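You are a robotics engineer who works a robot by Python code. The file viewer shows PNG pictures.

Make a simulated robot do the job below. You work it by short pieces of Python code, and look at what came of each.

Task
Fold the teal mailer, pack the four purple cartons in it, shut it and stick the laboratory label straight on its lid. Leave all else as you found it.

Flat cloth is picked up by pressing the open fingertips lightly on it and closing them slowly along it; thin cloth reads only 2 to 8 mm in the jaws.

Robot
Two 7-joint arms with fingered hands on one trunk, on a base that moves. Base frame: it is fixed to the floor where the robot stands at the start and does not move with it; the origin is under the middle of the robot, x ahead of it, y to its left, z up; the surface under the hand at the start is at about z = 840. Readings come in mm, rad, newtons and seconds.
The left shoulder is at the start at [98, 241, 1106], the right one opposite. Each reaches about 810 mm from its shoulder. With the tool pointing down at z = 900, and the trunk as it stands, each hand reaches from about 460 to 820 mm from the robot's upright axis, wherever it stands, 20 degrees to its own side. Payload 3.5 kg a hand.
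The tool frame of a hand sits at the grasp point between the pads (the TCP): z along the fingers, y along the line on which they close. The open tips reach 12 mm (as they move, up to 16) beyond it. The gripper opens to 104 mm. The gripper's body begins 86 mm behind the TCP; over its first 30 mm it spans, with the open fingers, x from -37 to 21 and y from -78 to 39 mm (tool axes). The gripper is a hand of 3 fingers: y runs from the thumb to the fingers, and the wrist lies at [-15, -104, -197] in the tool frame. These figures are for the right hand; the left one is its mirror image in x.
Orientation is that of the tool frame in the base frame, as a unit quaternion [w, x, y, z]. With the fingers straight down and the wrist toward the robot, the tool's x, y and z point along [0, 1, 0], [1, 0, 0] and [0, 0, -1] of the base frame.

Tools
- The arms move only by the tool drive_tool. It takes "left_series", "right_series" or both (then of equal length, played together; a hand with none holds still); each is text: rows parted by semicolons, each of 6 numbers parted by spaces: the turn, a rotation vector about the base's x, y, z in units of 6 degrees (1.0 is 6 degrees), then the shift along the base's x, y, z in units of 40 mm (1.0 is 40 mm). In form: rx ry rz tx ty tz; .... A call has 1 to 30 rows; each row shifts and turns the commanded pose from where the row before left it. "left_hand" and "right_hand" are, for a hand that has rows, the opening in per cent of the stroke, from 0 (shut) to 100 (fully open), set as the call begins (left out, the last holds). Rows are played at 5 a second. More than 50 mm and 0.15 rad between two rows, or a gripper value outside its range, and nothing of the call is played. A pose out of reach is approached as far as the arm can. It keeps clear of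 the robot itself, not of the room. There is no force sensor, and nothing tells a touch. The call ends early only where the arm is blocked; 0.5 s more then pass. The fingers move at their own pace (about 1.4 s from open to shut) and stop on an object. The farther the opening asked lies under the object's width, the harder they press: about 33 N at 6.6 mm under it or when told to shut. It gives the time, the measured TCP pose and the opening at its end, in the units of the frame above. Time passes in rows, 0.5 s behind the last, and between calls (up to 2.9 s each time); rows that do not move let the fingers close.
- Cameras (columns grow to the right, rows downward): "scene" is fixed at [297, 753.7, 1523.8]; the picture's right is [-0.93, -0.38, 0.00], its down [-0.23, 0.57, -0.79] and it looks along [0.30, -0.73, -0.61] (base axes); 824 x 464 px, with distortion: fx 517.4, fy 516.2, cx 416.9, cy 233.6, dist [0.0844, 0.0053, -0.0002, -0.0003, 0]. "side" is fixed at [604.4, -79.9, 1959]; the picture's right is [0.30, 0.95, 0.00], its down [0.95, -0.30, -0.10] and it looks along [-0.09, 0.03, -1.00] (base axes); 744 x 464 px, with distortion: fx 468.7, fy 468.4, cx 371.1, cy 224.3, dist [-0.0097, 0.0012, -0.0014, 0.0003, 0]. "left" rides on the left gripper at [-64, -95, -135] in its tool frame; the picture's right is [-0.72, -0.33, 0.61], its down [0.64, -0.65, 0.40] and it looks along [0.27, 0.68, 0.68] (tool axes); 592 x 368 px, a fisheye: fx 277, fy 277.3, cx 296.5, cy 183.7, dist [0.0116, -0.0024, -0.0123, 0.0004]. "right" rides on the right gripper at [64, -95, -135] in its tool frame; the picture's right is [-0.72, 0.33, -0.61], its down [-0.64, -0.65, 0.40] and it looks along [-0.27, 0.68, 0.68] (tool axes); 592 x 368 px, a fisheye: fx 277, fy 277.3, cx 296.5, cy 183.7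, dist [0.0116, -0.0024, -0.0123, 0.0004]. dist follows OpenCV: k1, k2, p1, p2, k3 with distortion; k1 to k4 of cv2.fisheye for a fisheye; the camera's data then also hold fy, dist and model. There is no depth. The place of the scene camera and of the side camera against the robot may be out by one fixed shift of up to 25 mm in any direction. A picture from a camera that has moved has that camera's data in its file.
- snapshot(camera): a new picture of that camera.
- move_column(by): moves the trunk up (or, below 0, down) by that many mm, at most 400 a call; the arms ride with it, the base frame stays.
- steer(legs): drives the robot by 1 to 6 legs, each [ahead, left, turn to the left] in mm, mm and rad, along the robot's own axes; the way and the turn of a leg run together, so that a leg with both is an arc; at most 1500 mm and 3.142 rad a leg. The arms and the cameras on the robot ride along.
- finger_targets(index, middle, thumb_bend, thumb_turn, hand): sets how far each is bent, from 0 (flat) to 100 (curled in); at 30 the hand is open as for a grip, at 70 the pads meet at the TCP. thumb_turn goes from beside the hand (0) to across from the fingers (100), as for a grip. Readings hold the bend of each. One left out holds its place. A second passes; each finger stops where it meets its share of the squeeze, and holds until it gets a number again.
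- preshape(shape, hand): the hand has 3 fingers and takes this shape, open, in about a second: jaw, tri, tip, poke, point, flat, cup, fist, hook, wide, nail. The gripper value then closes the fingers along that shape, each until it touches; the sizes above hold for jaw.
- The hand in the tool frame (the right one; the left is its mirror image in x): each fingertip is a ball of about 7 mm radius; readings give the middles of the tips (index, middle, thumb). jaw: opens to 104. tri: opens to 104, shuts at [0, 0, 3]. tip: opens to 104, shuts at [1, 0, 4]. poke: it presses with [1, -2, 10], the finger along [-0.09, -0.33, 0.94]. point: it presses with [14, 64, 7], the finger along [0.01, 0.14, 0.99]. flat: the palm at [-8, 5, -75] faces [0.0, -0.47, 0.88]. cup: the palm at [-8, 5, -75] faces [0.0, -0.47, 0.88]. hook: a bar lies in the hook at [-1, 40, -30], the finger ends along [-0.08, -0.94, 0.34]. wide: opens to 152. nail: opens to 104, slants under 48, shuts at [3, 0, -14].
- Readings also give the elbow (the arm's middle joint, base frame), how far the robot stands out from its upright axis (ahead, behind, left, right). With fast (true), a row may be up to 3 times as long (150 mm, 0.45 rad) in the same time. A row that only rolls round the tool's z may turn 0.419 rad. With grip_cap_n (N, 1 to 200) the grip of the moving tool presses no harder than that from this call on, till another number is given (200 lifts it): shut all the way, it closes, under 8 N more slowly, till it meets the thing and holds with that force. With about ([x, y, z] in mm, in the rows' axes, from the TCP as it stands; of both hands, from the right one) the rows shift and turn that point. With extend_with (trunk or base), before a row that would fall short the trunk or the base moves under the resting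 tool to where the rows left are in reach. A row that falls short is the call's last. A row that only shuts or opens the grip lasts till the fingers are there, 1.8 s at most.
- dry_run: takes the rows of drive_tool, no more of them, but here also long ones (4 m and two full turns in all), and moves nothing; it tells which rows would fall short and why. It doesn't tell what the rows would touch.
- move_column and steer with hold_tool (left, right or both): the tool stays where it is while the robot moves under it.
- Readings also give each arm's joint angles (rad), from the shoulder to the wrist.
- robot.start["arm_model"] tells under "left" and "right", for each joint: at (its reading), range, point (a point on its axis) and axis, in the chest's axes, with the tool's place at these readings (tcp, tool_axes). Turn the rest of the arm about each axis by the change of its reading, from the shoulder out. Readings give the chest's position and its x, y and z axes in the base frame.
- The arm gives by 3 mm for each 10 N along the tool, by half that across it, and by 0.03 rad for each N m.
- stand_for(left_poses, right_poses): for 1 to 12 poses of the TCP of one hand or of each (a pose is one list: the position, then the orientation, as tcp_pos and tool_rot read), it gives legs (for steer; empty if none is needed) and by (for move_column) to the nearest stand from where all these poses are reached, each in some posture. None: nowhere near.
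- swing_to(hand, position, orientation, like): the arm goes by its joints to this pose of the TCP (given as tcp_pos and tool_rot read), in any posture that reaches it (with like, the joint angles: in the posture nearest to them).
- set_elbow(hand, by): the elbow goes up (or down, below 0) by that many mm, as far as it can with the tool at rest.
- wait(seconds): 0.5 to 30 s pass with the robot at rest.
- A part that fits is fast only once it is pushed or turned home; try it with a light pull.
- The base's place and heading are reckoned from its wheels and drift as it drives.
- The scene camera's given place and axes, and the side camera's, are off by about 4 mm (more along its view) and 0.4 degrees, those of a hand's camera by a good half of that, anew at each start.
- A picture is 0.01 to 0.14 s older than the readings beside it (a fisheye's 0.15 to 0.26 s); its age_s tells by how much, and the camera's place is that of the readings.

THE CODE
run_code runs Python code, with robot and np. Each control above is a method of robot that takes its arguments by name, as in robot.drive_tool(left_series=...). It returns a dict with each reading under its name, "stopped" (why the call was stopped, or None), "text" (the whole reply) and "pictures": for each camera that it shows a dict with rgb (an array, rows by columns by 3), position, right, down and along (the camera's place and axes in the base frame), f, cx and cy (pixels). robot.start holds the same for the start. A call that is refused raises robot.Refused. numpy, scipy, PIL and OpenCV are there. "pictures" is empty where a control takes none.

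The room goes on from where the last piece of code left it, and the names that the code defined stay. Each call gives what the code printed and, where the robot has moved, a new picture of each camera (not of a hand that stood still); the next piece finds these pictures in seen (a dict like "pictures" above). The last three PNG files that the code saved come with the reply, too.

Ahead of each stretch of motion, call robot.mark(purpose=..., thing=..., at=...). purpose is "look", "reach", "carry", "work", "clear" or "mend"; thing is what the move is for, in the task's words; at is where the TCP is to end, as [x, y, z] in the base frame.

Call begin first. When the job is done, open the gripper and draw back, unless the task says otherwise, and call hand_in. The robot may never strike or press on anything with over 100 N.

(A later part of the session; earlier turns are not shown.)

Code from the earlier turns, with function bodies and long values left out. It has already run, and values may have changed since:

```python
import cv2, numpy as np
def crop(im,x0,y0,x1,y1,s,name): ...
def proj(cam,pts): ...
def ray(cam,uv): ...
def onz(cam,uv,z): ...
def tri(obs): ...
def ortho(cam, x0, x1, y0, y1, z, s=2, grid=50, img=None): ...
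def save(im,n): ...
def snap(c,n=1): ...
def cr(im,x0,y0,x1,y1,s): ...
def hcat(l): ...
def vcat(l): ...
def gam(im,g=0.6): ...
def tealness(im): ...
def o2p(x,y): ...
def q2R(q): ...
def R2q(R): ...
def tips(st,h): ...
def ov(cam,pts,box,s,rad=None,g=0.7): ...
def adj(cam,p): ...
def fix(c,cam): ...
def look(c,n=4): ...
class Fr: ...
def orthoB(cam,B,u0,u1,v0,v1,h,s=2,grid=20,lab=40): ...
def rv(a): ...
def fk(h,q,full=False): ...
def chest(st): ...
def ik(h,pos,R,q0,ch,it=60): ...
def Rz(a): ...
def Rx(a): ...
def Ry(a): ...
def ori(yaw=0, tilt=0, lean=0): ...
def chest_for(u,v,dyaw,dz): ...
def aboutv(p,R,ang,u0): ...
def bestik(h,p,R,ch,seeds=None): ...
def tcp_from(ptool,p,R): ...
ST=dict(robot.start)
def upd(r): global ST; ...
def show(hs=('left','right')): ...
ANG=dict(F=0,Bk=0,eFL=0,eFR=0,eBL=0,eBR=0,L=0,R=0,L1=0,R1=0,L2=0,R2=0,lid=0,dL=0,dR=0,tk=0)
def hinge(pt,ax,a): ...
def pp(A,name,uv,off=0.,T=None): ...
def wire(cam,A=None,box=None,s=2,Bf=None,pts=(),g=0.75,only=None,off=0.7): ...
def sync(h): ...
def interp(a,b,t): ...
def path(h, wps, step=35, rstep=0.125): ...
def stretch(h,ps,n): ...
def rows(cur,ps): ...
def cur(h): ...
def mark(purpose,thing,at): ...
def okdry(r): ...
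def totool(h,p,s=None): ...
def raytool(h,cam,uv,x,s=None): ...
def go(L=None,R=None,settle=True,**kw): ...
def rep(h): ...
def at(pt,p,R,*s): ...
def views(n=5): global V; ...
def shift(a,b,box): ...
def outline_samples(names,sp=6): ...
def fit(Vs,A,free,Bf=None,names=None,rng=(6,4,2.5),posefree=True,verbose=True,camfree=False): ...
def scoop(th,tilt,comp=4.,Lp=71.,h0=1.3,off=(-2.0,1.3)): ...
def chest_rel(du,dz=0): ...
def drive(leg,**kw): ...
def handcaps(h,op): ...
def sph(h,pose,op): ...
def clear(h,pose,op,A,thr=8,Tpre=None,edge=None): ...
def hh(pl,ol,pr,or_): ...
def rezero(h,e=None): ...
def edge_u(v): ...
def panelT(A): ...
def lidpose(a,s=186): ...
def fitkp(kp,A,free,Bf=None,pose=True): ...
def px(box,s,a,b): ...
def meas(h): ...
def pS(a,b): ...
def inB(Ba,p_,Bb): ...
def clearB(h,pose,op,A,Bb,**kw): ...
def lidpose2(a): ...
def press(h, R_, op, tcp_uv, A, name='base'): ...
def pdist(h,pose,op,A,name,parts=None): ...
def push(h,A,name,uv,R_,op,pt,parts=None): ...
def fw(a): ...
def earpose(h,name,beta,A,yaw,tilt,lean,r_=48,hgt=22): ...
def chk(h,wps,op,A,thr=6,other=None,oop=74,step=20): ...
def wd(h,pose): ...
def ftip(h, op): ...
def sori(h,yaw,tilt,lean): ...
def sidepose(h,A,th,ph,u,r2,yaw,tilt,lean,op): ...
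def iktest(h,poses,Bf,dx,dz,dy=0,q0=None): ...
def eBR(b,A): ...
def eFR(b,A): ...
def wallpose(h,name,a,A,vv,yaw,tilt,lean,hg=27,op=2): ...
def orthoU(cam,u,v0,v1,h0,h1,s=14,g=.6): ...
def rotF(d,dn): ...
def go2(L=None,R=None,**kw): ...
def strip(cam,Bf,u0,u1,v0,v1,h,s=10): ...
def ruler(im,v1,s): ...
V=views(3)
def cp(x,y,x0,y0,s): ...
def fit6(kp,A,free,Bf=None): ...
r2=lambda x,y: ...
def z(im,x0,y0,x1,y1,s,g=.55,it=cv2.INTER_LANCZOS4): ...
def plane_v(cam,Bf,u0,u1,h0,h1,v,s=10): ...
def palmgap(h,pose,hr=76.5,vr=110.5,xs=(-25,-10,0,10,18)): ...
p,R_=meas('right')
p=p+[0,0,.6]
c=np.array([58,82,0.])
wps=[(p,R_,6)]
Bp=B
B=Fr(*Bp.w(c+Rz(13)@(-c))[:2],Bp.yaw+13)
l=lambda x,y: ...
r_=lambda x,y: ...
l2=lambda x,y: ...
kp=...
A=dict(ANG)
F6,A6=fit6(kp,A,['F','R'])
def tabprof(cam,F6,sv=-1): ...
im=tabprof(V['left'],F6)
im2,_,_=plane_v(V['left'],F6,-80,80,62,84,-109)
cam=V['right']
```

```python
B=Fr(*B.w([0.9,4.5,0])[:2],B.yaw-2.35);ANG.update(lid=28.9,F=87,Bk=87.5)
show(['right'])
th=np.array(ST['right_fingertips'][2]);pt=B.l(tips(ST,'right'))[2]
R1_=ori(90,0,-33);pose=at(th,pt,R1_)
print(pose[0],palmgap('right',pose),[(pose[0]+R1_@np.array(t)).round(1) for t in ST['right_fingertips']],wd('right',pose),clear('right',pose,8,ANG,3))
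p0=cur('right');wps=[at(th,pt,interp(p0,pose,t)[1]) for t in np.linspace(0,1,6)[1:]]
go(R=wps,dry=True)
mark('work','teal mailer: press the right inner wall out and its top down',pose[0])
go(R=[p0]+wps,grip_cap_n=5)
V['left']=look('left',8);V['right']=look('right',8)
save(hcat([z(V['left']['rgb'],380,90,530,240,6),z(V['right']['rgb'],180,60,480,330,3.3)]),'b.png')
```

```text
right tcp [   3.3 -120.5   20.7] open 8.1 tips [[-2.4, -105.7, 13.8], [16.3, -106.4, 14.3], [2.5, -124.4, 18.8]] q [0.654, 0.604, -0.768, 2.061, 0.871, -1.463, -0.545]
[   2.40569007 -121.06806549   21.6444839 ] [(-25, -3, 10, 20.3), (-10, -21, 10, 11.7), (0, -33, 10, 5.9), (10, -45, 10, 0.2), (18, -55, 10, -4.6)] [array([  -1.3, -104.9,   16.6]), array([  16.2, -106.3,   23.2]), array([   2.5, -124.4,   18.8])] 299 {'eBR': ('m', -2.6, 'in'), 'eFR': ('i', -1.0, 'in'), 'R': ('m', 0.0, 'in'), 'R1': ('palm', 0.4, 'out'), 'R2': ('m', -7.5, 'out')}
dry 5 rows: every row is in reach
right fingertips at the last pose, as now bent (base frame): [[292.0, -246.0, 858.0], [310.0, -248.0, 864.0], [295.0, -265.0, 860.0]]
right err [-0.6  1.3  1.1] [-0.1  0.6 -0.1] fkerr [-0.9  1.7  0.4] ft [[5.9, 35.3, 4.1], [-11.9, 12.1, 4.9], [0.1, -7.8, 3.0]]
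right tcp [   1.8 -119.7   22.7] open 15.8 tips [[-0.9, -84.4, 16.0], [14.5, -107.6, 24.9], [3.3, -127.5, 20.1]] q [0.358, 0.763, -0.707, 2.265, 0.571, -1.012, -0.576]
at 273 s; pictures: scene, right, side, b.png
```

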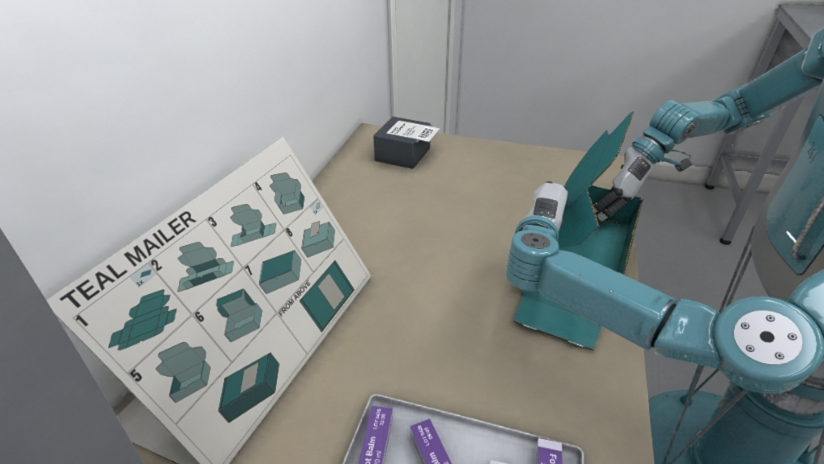

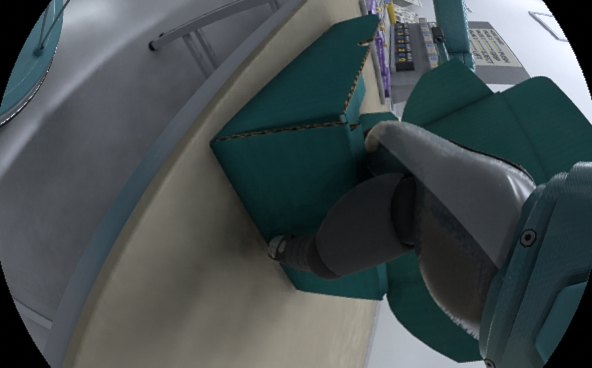

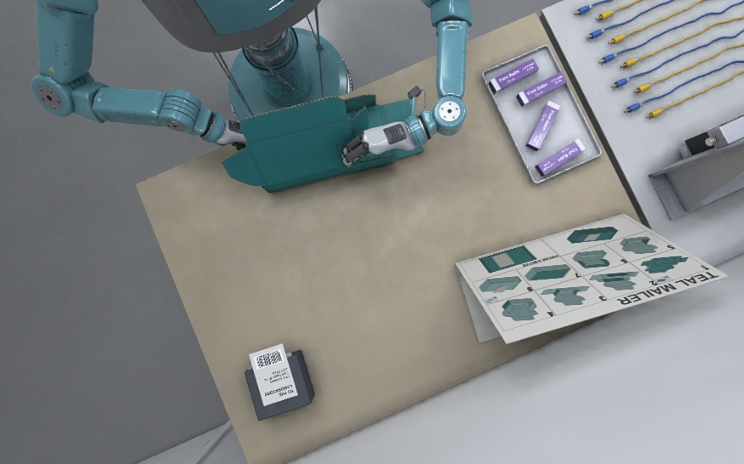

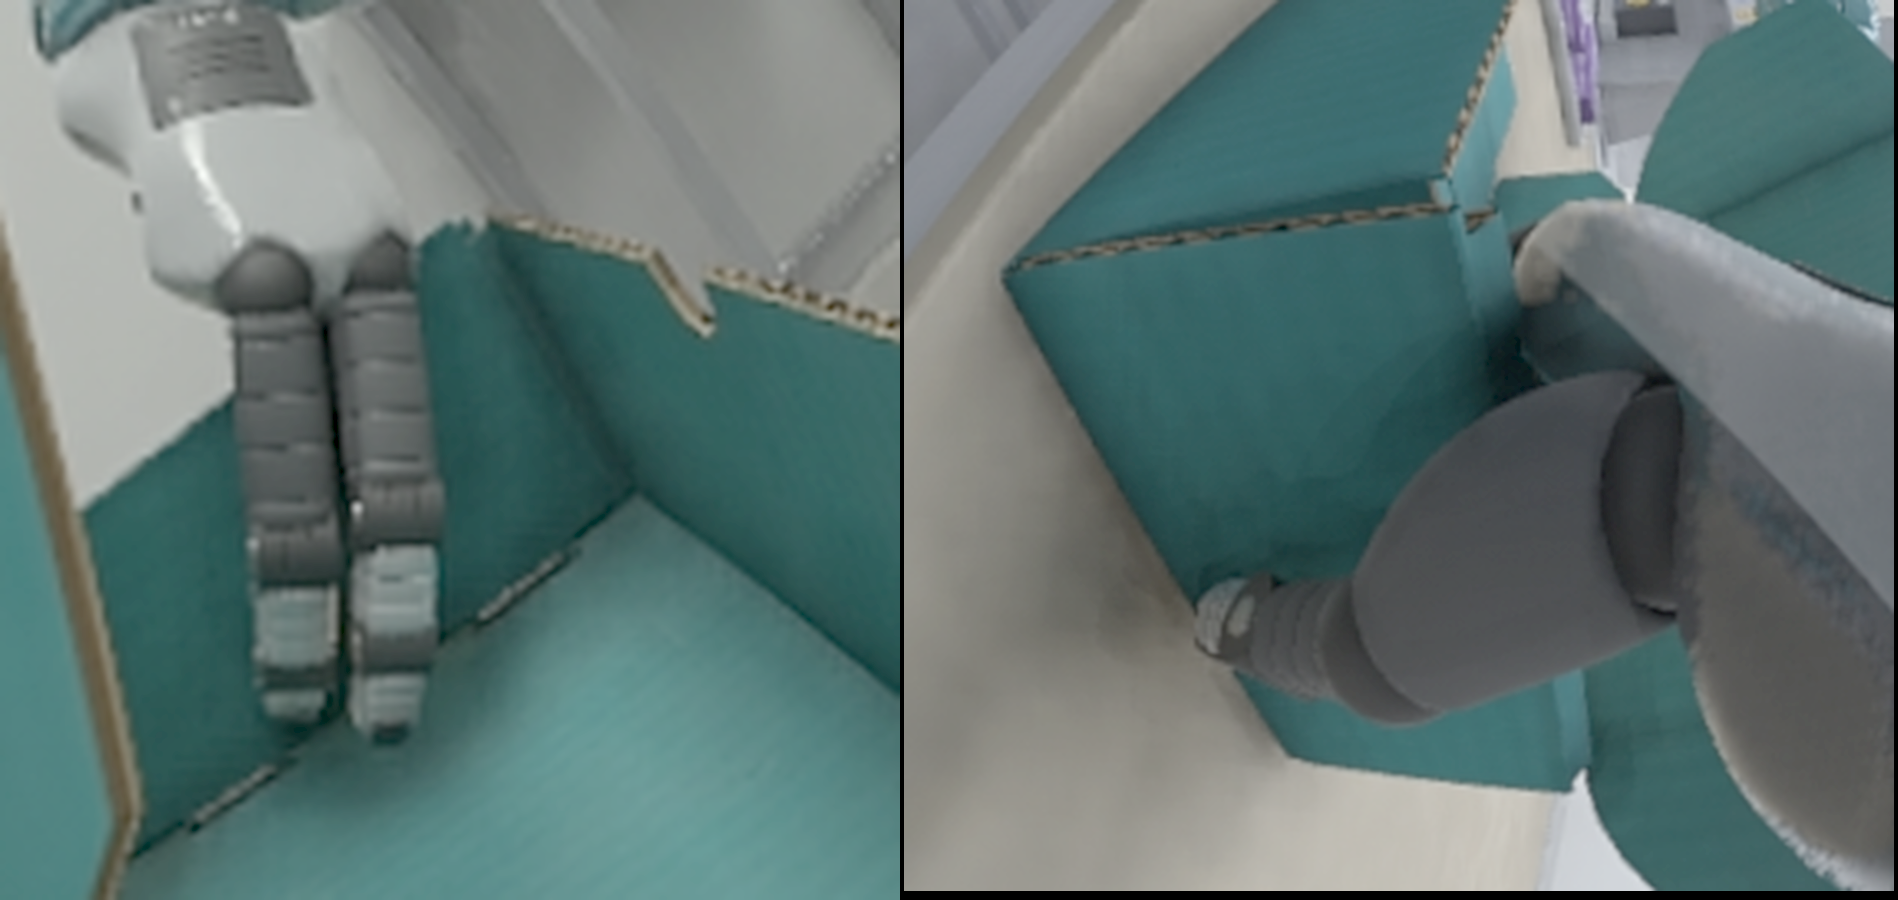

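```python
p,R_=cur('right')
go(R=[(p+[0,0,-8],R_,3)],hold=2)
V['left']=look('left',8);V['right']=look('right',8)
save(hcat([z(V['left']['rgb'],380,90,530,240,6),z(V['right']['rgb'],300,90,420,210,7.5)]),'b.png')
```

```text
right err [-0.3  1.4  3.6] [ 0.3 -0.   0.1] fkerr [-0.8  1.3  3.5] ft [[5.9, 35.3, 4.1], [-11.3, 11.9, 5.0], [0.1, -7.8, 3.0]]
right tcp [   2.1 -119.7   17.2] open 16.1 tips [[-0.7, -84.4, 10.7], [14.3, -107.8, 19.2], [3.7, -127.5, 14.6]] q [0.34, 0.766, -0.709, 2.255, 0.555, -0.979, -0.585]
at 274 s; pictures: scene, right, side, b.png
```

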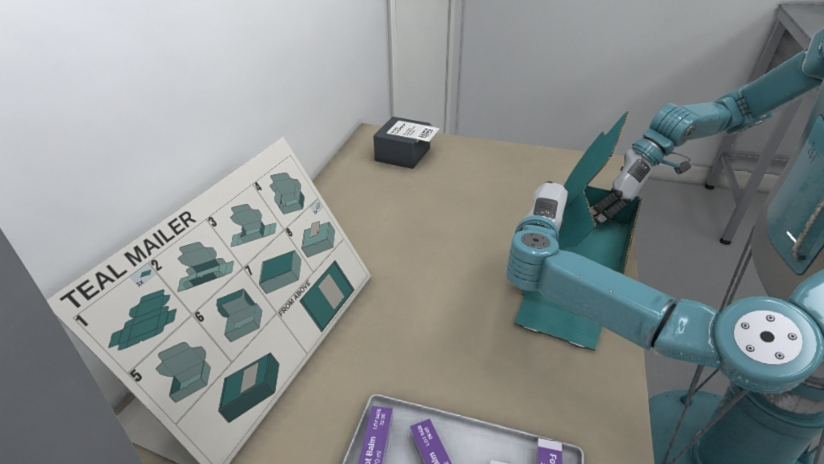

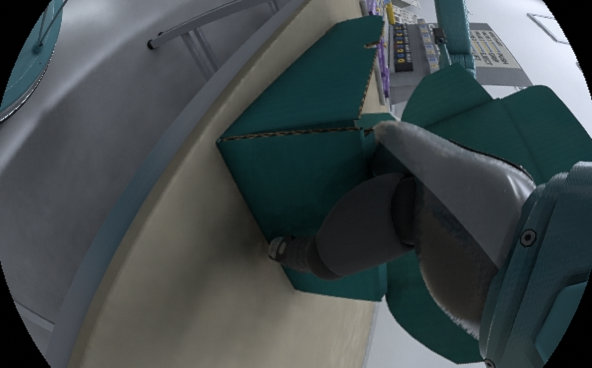

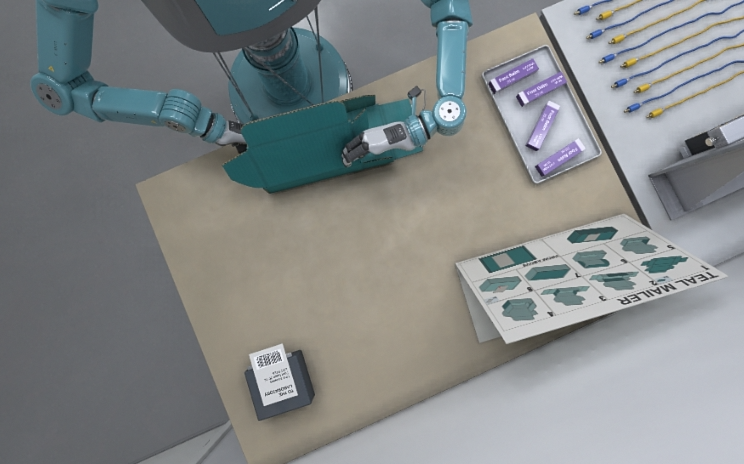

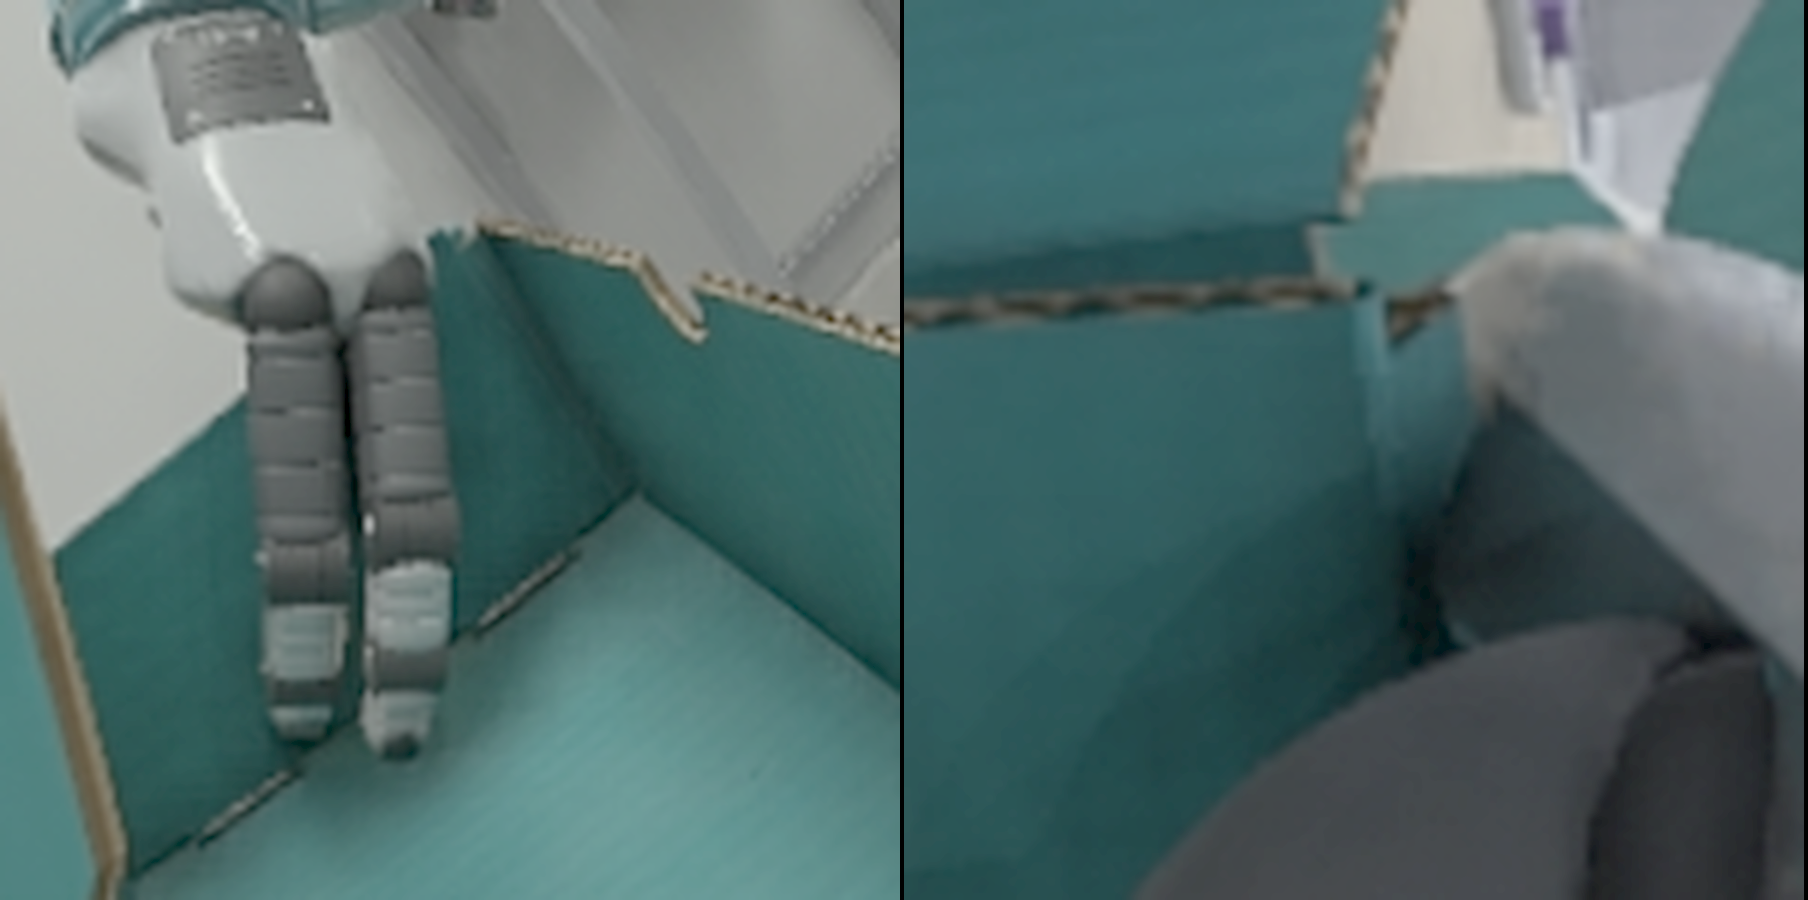

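```python
p,R_=cur('right');c=np.array([-46,-113,73.])
Q=ori(90,0,-42)@R_.T;p2=c+Q@(p-c);print(p2,clear('right',(p2+[0,0,3],Q@R_),8,ANG,6),wd('right',(p2,Q@R_)))
go(R=[(p2,Q@R_,4),(p2+[0,0,-6],Q@R_,3)],hold=2)
V['left']=look('left',8);V['right']=look('right',8)
save(hcat([z(V['left']['rgb'],380,90,530,240,6),z(V['right']['rgb'],320,90,440,210,7.5)]),'b.png')
```

```text
[  11.09498411 -121.06806549   21.94756703] {'eBR': ('i', -2.6, 'in'), 'eFR': ('palm', 3.9, 'in'), 'R': ('m', -0.0, 'in'), 'R1': ('palm', -4.2, 'out'), 'R2': ('m', -7.6, 'out')} 296
right err [-1.4  1.7  4.1] [-0.2  0.5 -0.1] fkerr [-0.7  1.4  3.8] ft [[5.9, 35.3, 4.1], [-11.5, 11.0, 5.2], [1.2, -8.5, 3.1]]
right tcp [   9.7 -119.4   20. ] open 15.9 tips [[8.1, -84.1, 12.9], [21.8, -108.4, 23.7], [10.8, -127.9, 16.9]] q [0.271, 0.754, -0.71, 2.271, 0.363, -0.902, -0.593]
at 276 s; pictures: scene, right, left, side, b.png
```

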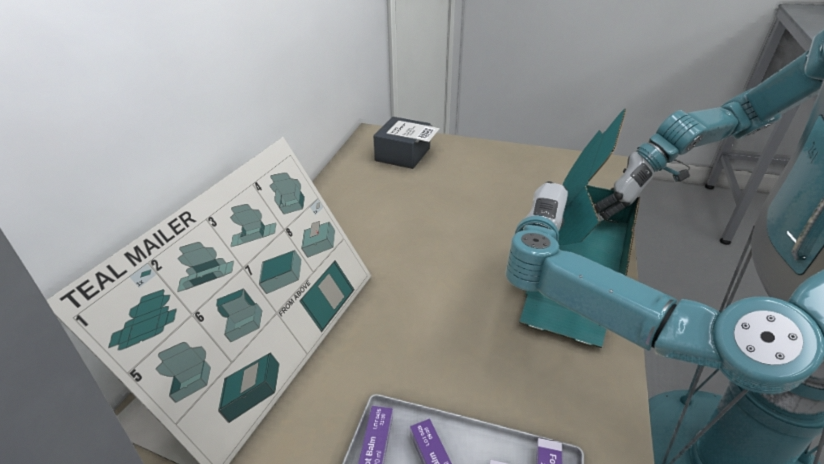

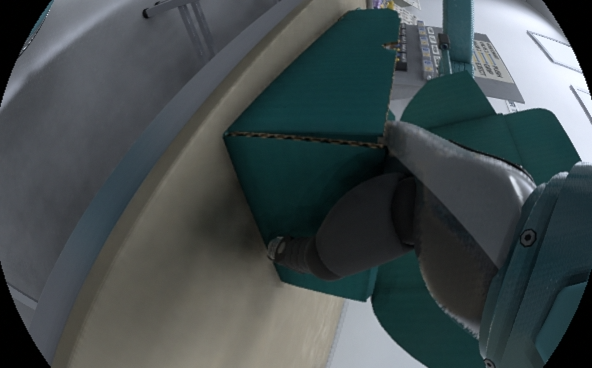

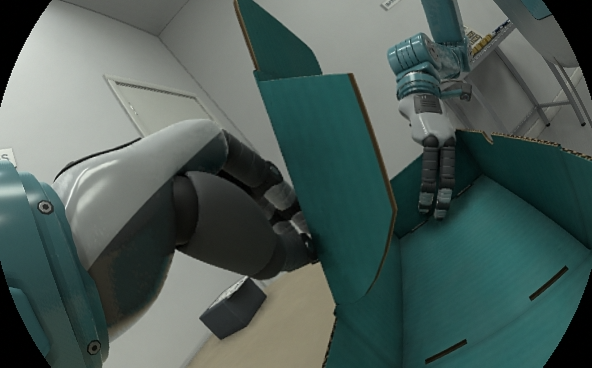

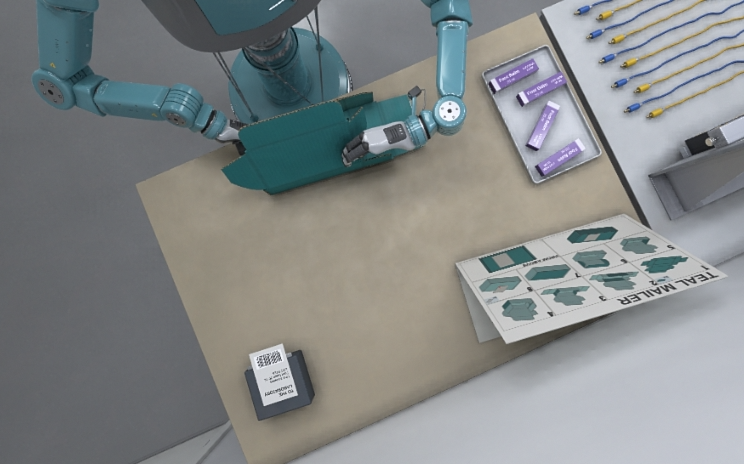

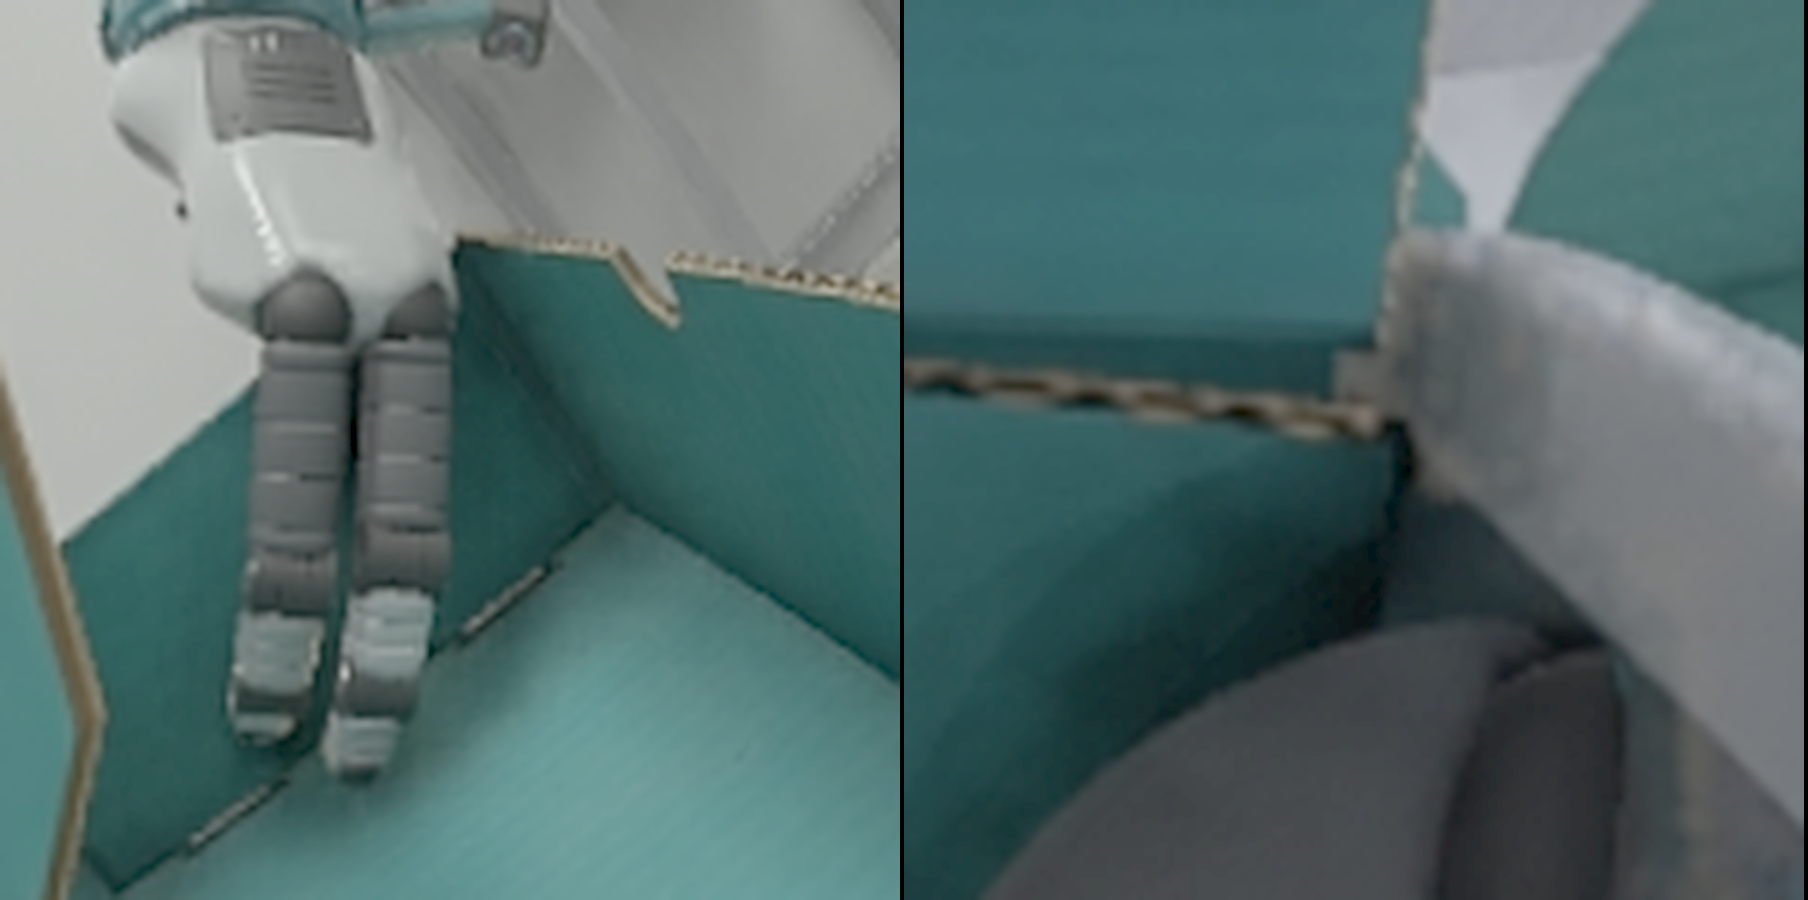

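```python
views(10)
l=lambda x,y:cp(x,y,380,90,6);r3=lambda x,y:cp(x-904,y,320,90,7.5)
kp=[('left','F',(-143.5,-114.5),0,l(458,240)),('left','R2',(70,-195.5),-1,l(20,580))][:1]+[
('left','base',(54,-110.6),0,l(183,853)),('left','base',(-23,-110.6),0,l(455,648)),('left','base',(-54,-110.6),0,l(560,565)),
('left','base',(-54,110.6),0,(566,268)),('left','base',(-23,110.6),0,(530,299)),('left','base',(23,110.6),0,(466,342)),('left','base',(54,110.6),0,(426,362)),
('left','F',(-134,0),0,l(675,322)),
('right','R',(-73.5,-117.5),-1.5,(223,135)),('right','R',(-73.5,-188.5),-1,r3(1390,425)),('right','R',(73.5,-117.5),-1.5,(282,281)),('right','R',(73.5,-188.5),-1,(367,300)),('right','F',(-134,0),0,(385,47))]
F6,A6=fit6(kp,ANG,['F','R'])
Fn,An=fit({k:V[k] for k in('scene','side')},ANG,['lid','dL','F','Bk'],rng=(6,3,2))
for p_ in [(-72,-117,0),(72,-117,0),(72,117,0),(-72,117,0)]: print(p_,B.l(F6.w(p_)).round(1))
pm=(F6.l(ST['right_tcp_pos']),F6.R.T@q2R(ST['right_tool_rot']));print(pm[0],palmgap('right',pm))
im=tabprof(V['left'],F6)
save(im,'b.png')
save(hcat([wire(V['left'],A6,box=(300,60,592,368),s=2.5,Bf=F6),wire(V['right'],A6,s=2,Bf=F6)]),'a.png')
save(z(V['right']['rgb'],350,105,430,200,10,.5),'c.png')
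```

```text
d [-0.8 -6.3  3. ] rot [ 1.04 -0.31  2.91] {'F': 86.6, 'R': 90.8} [-0.5 -0.7 -1.8  0.5  0.7  1.8]
[[-1.2, -1.0], [-0.3, 1.7], [0.3, 0.9], [0.8, -0.1], [0.8, -0.0], [-0.8, 1.0], [1.2, -1.2], [-0.6, 0.1], [-0.6, -0.8], [-0.2, -0.3], [0.1, 0.0], [0.7, 0.8], [-0.4, -0.1], [-0.8, -0.1]]
shift [-3.1 -4.7] dyaw 2.29 {'lid': 37.0, 'dL': 80.6, 'F': 90.2, 'Bk': 78.4} {'scene': (180, [-1.4, -0.0, 0.1]), 'side': (223, [1.4, 0.0, -0.0])} rms 1.39
(-72, -117, 0) [ -66.7 -126.8    0.5]
(72, -117, 0) [  77.1 -119.5    1.3]
(72, 117, 0) [ 65.2 114.1   5.6]
(-72, 117, 0) [-78.6 106.8   4.7]
[   4.81377246 -113.10077909   18.99213537] [(-25, -12, 0, 20.2), (-10, -32, 0, 9.2), (0, -46, -1, 1.4), (10, -59, -1, -5.8), (18, -69, -2, -11.3)]
(-46, -30)
 h [8.0, 7.5, 7.0, 6.5, 6.0, 5.5, 5.0, 4.5, 4.0, 3.5, 3.0, 2.5, 2.0, 1.5, 1.0, 0.5, 0.0, -0.5, -1.0, -1.5]
 R [6, 6, 5, 6, 9, 16, 26, 35, 36, 30, 19, 9, 6, 8, 12, 15, 16, 16, 16, 16]
 G [24, 23, 22, 21, 23, 29, 37, 44, 44, 37, 26, 17, 14, 18, 24, 29, 32, 33, 34, 35]
(-66, -58)
 h [8.0, 7.5, 7.0, 6.5, 6.0, 5.5, 5.0, 4.5, 4.0, 3.5, 3.0, 2.5, 2.0, 1.5, 1.0, 0.5, 0.0, -0.5, -1.0, -1.5]
 R [5, 5, 5, 4, 2, 1, 1, 5, 10, 15, 17, 18, 17, 17, 17, 17, 17, 17, 17, 18]
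 G [19, 19, 18, 16, 14, 12, 13, 18, 23, 29, 32, 34, 34, 34, 35, 35, 36, 36, 37, 38]
(32, 46)
 h [8.0, 7.5, 7.0, 6.5, 6.0, 5.5, 5.0, 4.5, 4.0, 3.5, 3.0, 2.5, 2.0, 1.5, 1.0, 0.5, 0.0, -0.5, -1.0, -1.5]
 R [8, 8, 9, 9, 11, 15, 22, 32, 38, 37, 29, 18, 10, 10, 15, 21, 25, 26, 26, 25]
 G [29, 29, 28, 28, 28, 31, 37, 45, 50, 48, 39, 28, 22, 23, 30, 39, 45, 48, 50, 50]
(58, 66)
 h [8.0, 7.5, 7.0, 6.5, 6.0, 5.5, 5.0, 4.5, 4.0, 3.5, 3.0, 2.5, 2.0, 1.5, 1.0, 0.5, 0.0, -0.5, -1.0, -1.5]
 R [8, 8, 7, 6, 4, 2, 1, 3, 7, 14, 19, 23, 25, 25, 24, 24, 23, 23, 23, 23]
 G [24, 24, 23, 22, 20, 17, 16, 18, 23, 30, 37, 41, 43, 44, 44, 44, 44, 44, 44, 45]
at 276 s; pictures: b.png, a.png, c.png
```

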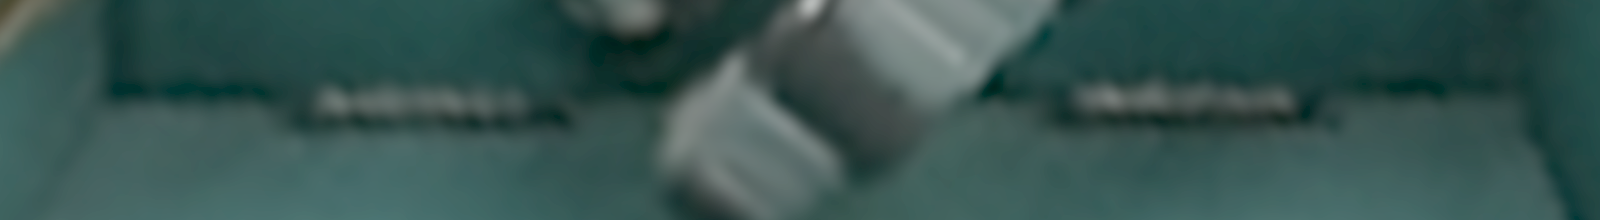

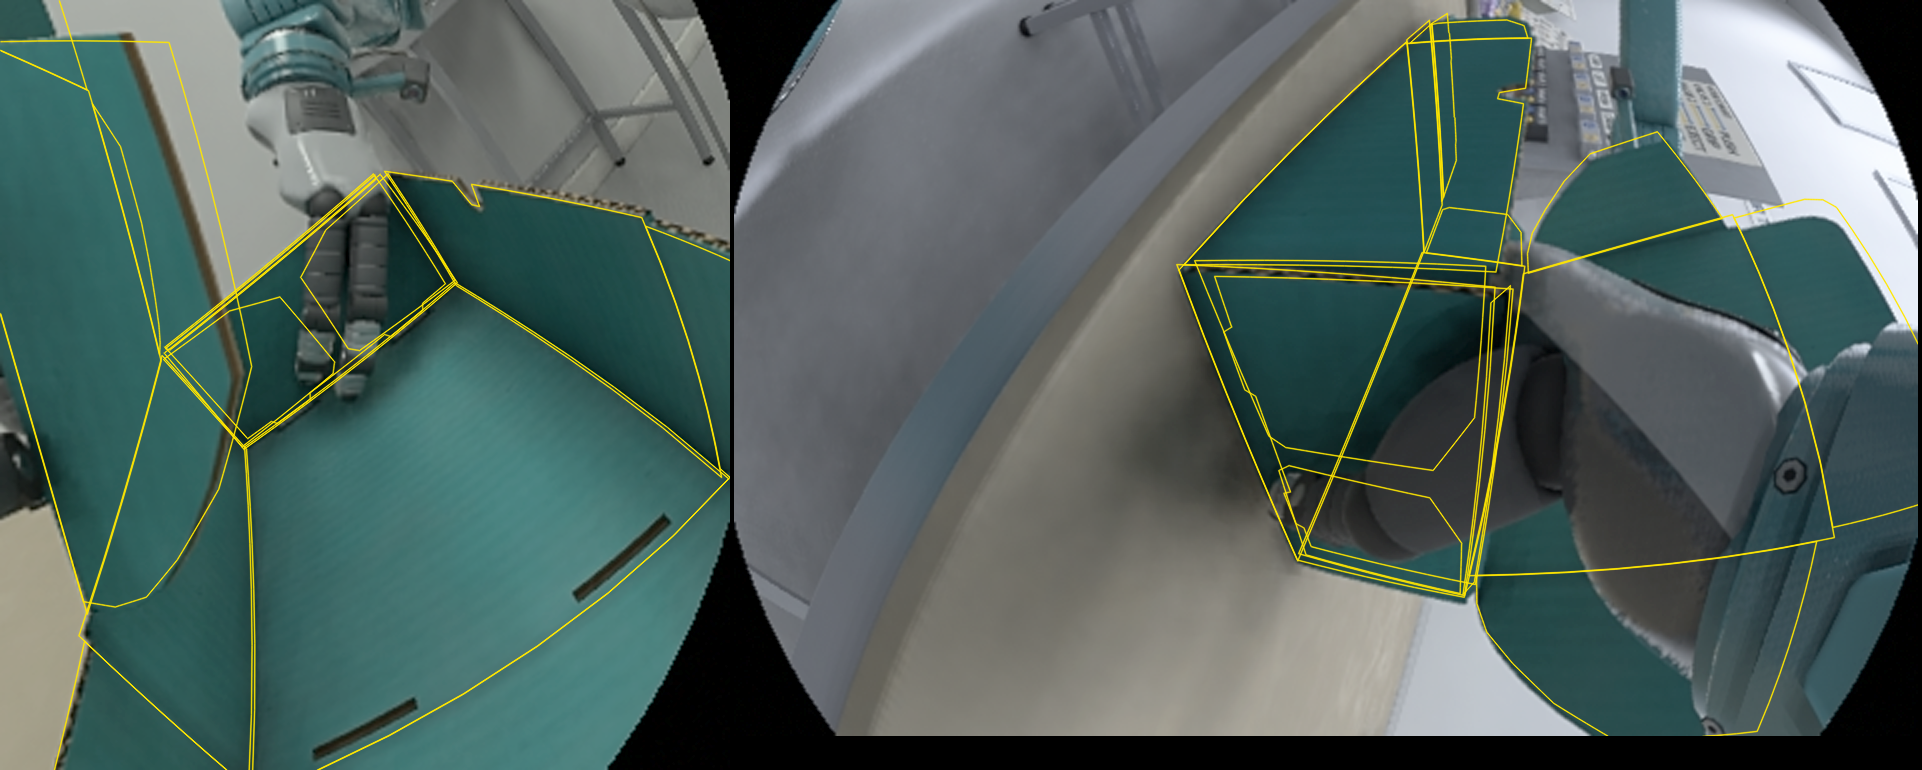

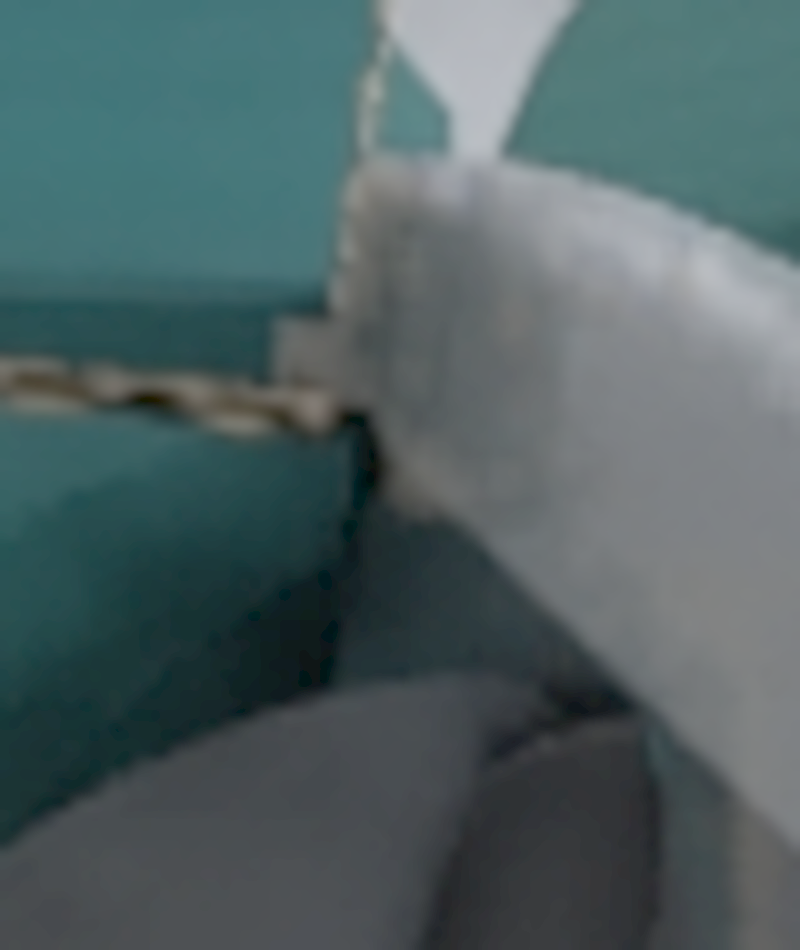

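```python
p,R_=cur('right')
go(R=[(p+[0,0,-7],R_,3)],hold=2)
V['left']=look('left',10);V['right']=look('right',8)
im=tabprof(V['left'],F6);save(im,'a.png')
save(hcat([z(V['left']['rgb'],380,90,530,240,6),z(V['right']['rgb'],320,90,440,210,7.5)]),'b.png')
```

```text
right err [-1.6  2.4  9.6] [ 0.1  0.9 -0.2] fkerr [-3.2  2.6  8.1] ft [[4.6, 35.1, 3.5], [-11.5, 11.0, 5.2], [-0.5, -9.3, 3.4]]
right tcp [   9.4 -118.7   18.5] open 15.6 tips [[8.4, -83.6, 12.9], [21.6, -107.8, 22.2], [12.0, -128.0, 16.2]] q [0.269, 0.75, -0.71, 2.265, 0.367, -0.897, -0.59]
(-46, -30)
 h [8.0, 7.5, 7.0, 6.5, 6.0, 5.5, 5.0, 4.5, 4.0, 3.5, 3.0, 2.5, 2.0, 1.5, 1.0, 0.5, 0.0, -0.5, -1.0, -1.5]
 R [5, 5, 5, 5, 7, 11, 20, 31, 37, 35, 24, 13, 6, 6, 10, 13, 15, 15, 15, 15]
 G [23, 23, 22, 21, 21, 25, 32, 41, 46, 43, 32, 21, 15, 16, 21, 27, 30, 32, 33, 34]
(-66, -58)
 h [8.0, 7.5, 7.0, 6.5, 6.0, 5.5, 5.0, 4.5, 4.0, 3.5, 3.0, 2.5, 2.0, 1.5, 1.0, 0.5, 0.0, -0.5, -1.0, -1.5]
 R [5, 5, 5, 4, 2, 1, 1, 4, 9, 14, 16, 16, 16, 16, 16, 16, 16, 16, 16, 17]
 G [18, 18, 18, 16, 13, 12, 12, 16, 22, 27, 30, 31, 32, 32, 33, 33, 33, 34, 35, 36]
(32, 46)
 h [8.0, 7.5, 7.0, 6.5, 6.0, 5.5, 5.0, 4.5, 4.0, 3.5, 3.0, 2.5, 2.0, 1.5, 1.0, 0.5, 0.0, -0.5, -1.0, -1.5]
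 R [8, 8, 8, 8, 9, 12, 19, 29, 39, 44, 39, 28, 17, 11, 12, 17, 21, 24, 24, 24]
 G [29, 28, 28, 27, 27, 29, 34, 42, 51, 54, 49, 37, 27, 22, 25, 32, 38, 43, 46, 47]
(58, 66)
 h [8.0, 7.5, 7.0, 6.5, 6.0, 5.5, 5.0, 4.5, 4.0, 3.5, 3.0, 2.5, 2.0, 1.5, 1.0, 0.5, 0.0, -0.5, -1.0, -1.5]
 R [7, 7, 8, 8, 6, 4, 2, 2, 4, 9, 15, 20, 23, 24, 23, 23, 22, 22, 22, 22]
 G [24, 25, 24, 24, 22, 19, 16, 15, 18, 24, 31, 37, 41, 42, 42, 42, 42, 42, 42, 43]
at 277 s; pictures: scene, side, a.png, b.png
```

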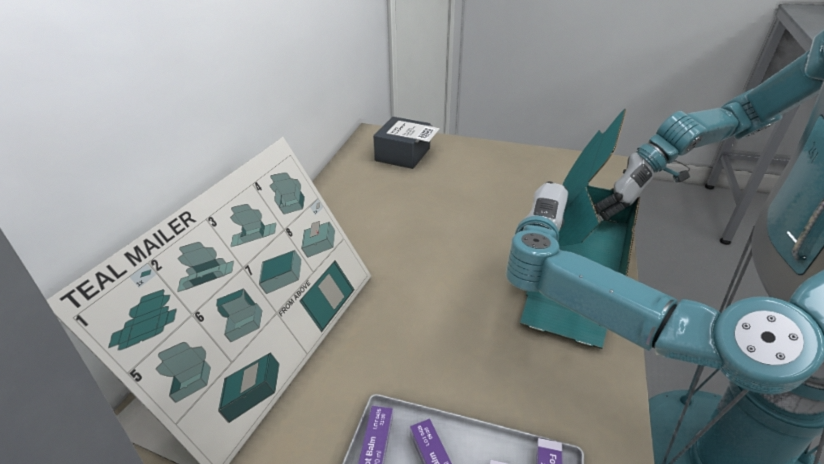

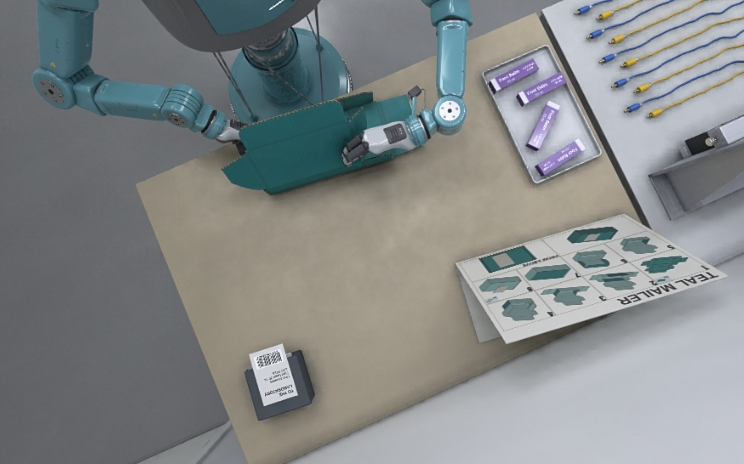

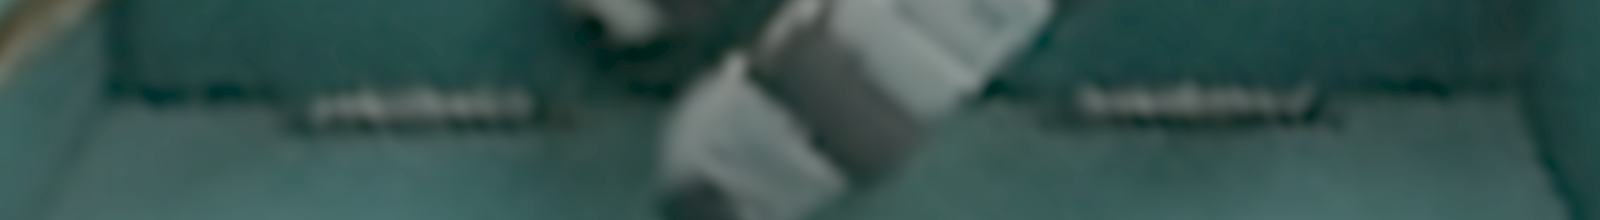

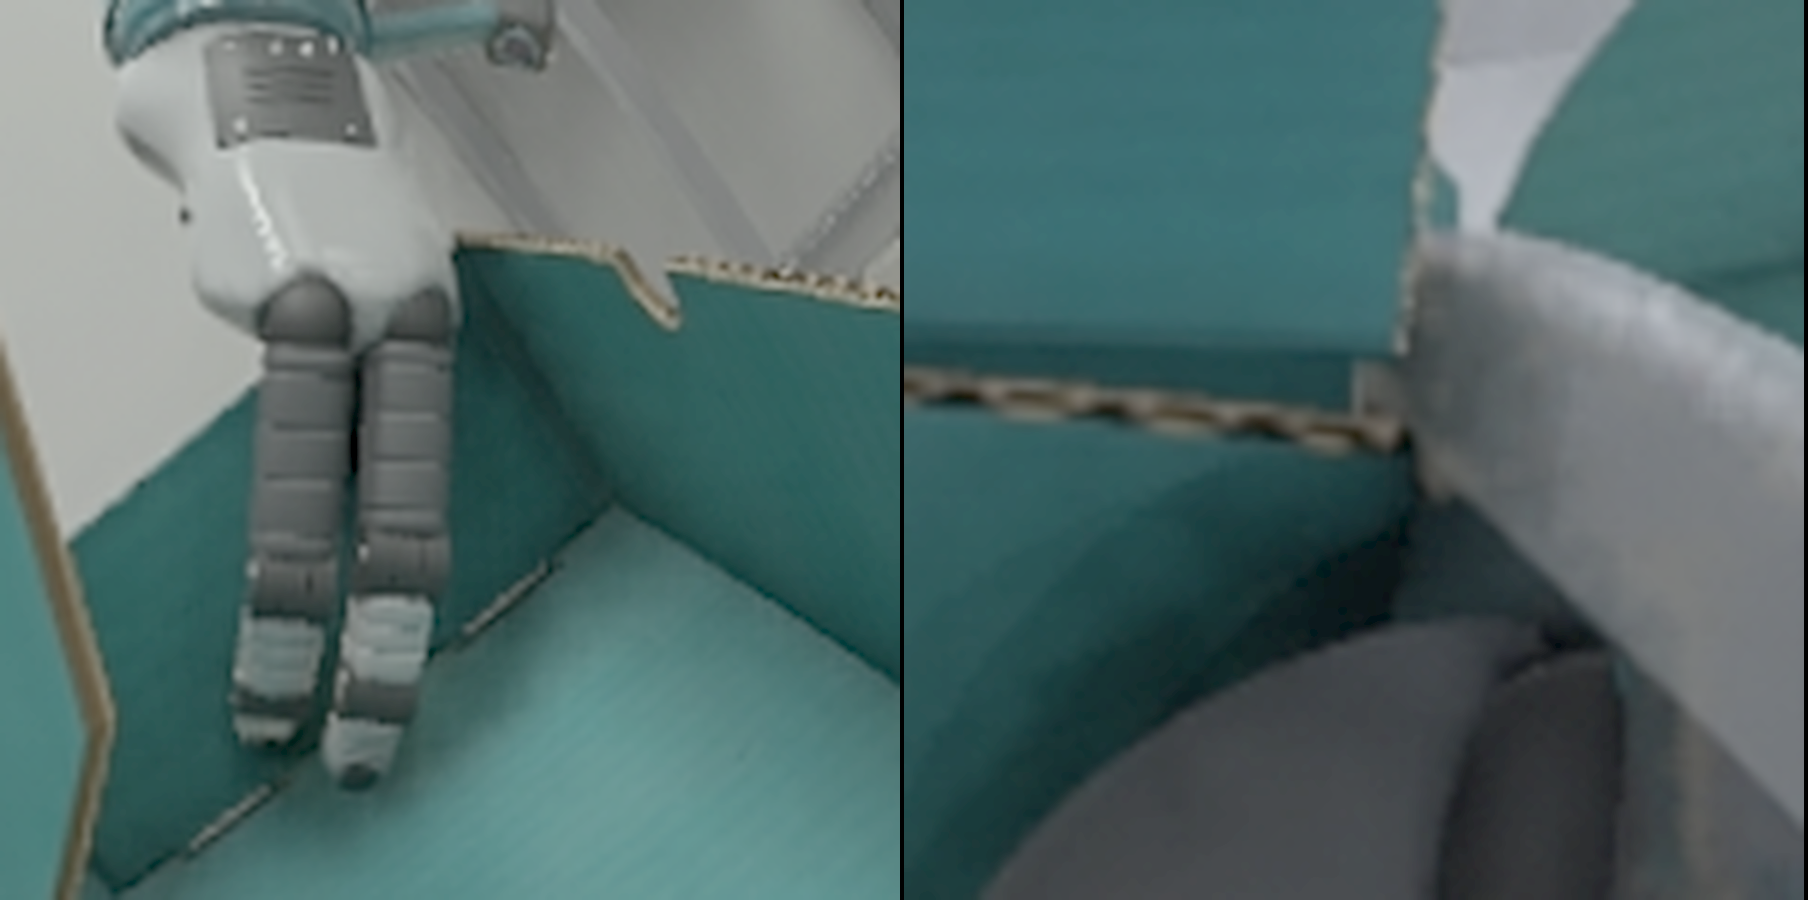

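```python
B=Fr(*B.w([-1.5,-6,0])[:2],B.yaw+2.7);ANG.update(F=86.6,R=90.8,R1=68,R2=112)
print({k:v for k,v in ST.items() if k.startswith('right') and k!='pictures'})
show(['right']);p,R_=cur('right');pm,Rm=meas('right');print(p,pm)
ax=Rz(-2.7)@np.array([0,1.,0])
Pc=np.array([-48,-111,76.]);ti=B.l(tips(ST,'right'))[0]
Q1=rv(ax*np.radians(3.7));Q2=rv(ax*np.radians(4.3))
print('check lean dir',(Pc+Q1@(ti-Pc)).round(1))
off=np.array([0,0,-6.])
p1=Pc+Q1@(pm-Pc);R1_=Q1@R_;A1=Pc+Q1@(ti-Pc)-[0,0,7]
p2=A1+Q2@(p1-A1);R2_=Q2@R1_
print(p1,p2,A1,A1+Q2@(Pc-A1))
ROCK=[(pm,R_),(p1,R1_),(p2,R2_)]
```

```text
{'right_tcp_pos': [303.4, -260.3, 858.5], 'right_tool_rot': [0.351, 0.035, 0.936, -0.012], 'right_opening': 15.6, 'right_shape': 'jaw', 'right_bend': [49.0, 66.0, 69.0, 100.0], 'right_fingertips': [[4.6, 35.1, 3.5], [-11.5, 11.0, 5.2], [-0.5, -9.3, 3.4]], 'right_joint angles': [0.269, 0.75, -0.71, 2.265, 0.367, -0.897, -0.59], 'right_elbow': [31.6, -594.3, 979.6], "right joints allow a turn about the tool's z of": [1.047, -4.014]}
right tcp [   5.6 -113.1   18.5] open 15.6 tips [[6.3, -78.0, 12.9], [18.3, -102.7, 22.2], [7.8, -122.5, 16.2]] q [0.269, 0.75, -0.71, 2.265, 0.367, -0.897, -0.59]
[   7.16055394 -115.53363055    8.94756703] [   5.62818509 -113.08922764   18.5       ]
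check lean dir [  2.1 -77.8   9.6]
[   1.80995813 -112.90916463   15.15659223] [   2.74303766 -112.95316754   15.01800181] [  2.0869579  -77.76686574   2.64641075] [ -42.36987344 -111.26551003   79.42742793]
at 277 s; pictures: none, as the robot has not moved
```

```python
go(R=[(p1+[0,0,-5],R1_,3),(p2+[0,0,-5],R2_,3)],hold=1)
V['left']=look('left',6);V['right']=look('right',6)
save(hcat([z(V['left']['rgb'],380,90,530,240,6),z(V['right']['rgb'],320,90,440,210,7.5)]),'b.png');print(ST['right_bend'])
```

```text
right err [ 1.5 -1.1  7.3] [ 0.5 -0.7 -0.3] fkerr [-0.   0.3  5.6] ft [[4.0, 34.6, 3.9], [-11.5, 11.0, 5.2], [-2.0, -8.4, 3.5]]
right tcp [   4.2 -114.    17.3] open 16.0 tips [[5.0, -79.4, 12.1], [17.2, -103.7, 19.7], [7.4, -122.6, 15.5]] q [0.339, 0.759, -0.714, 2.241, 0.522, -0.955, -0.585]
[49.0, 66.0, 69.0, 100.0]
at 279 s; pictures: scene, right, side, b.png
```

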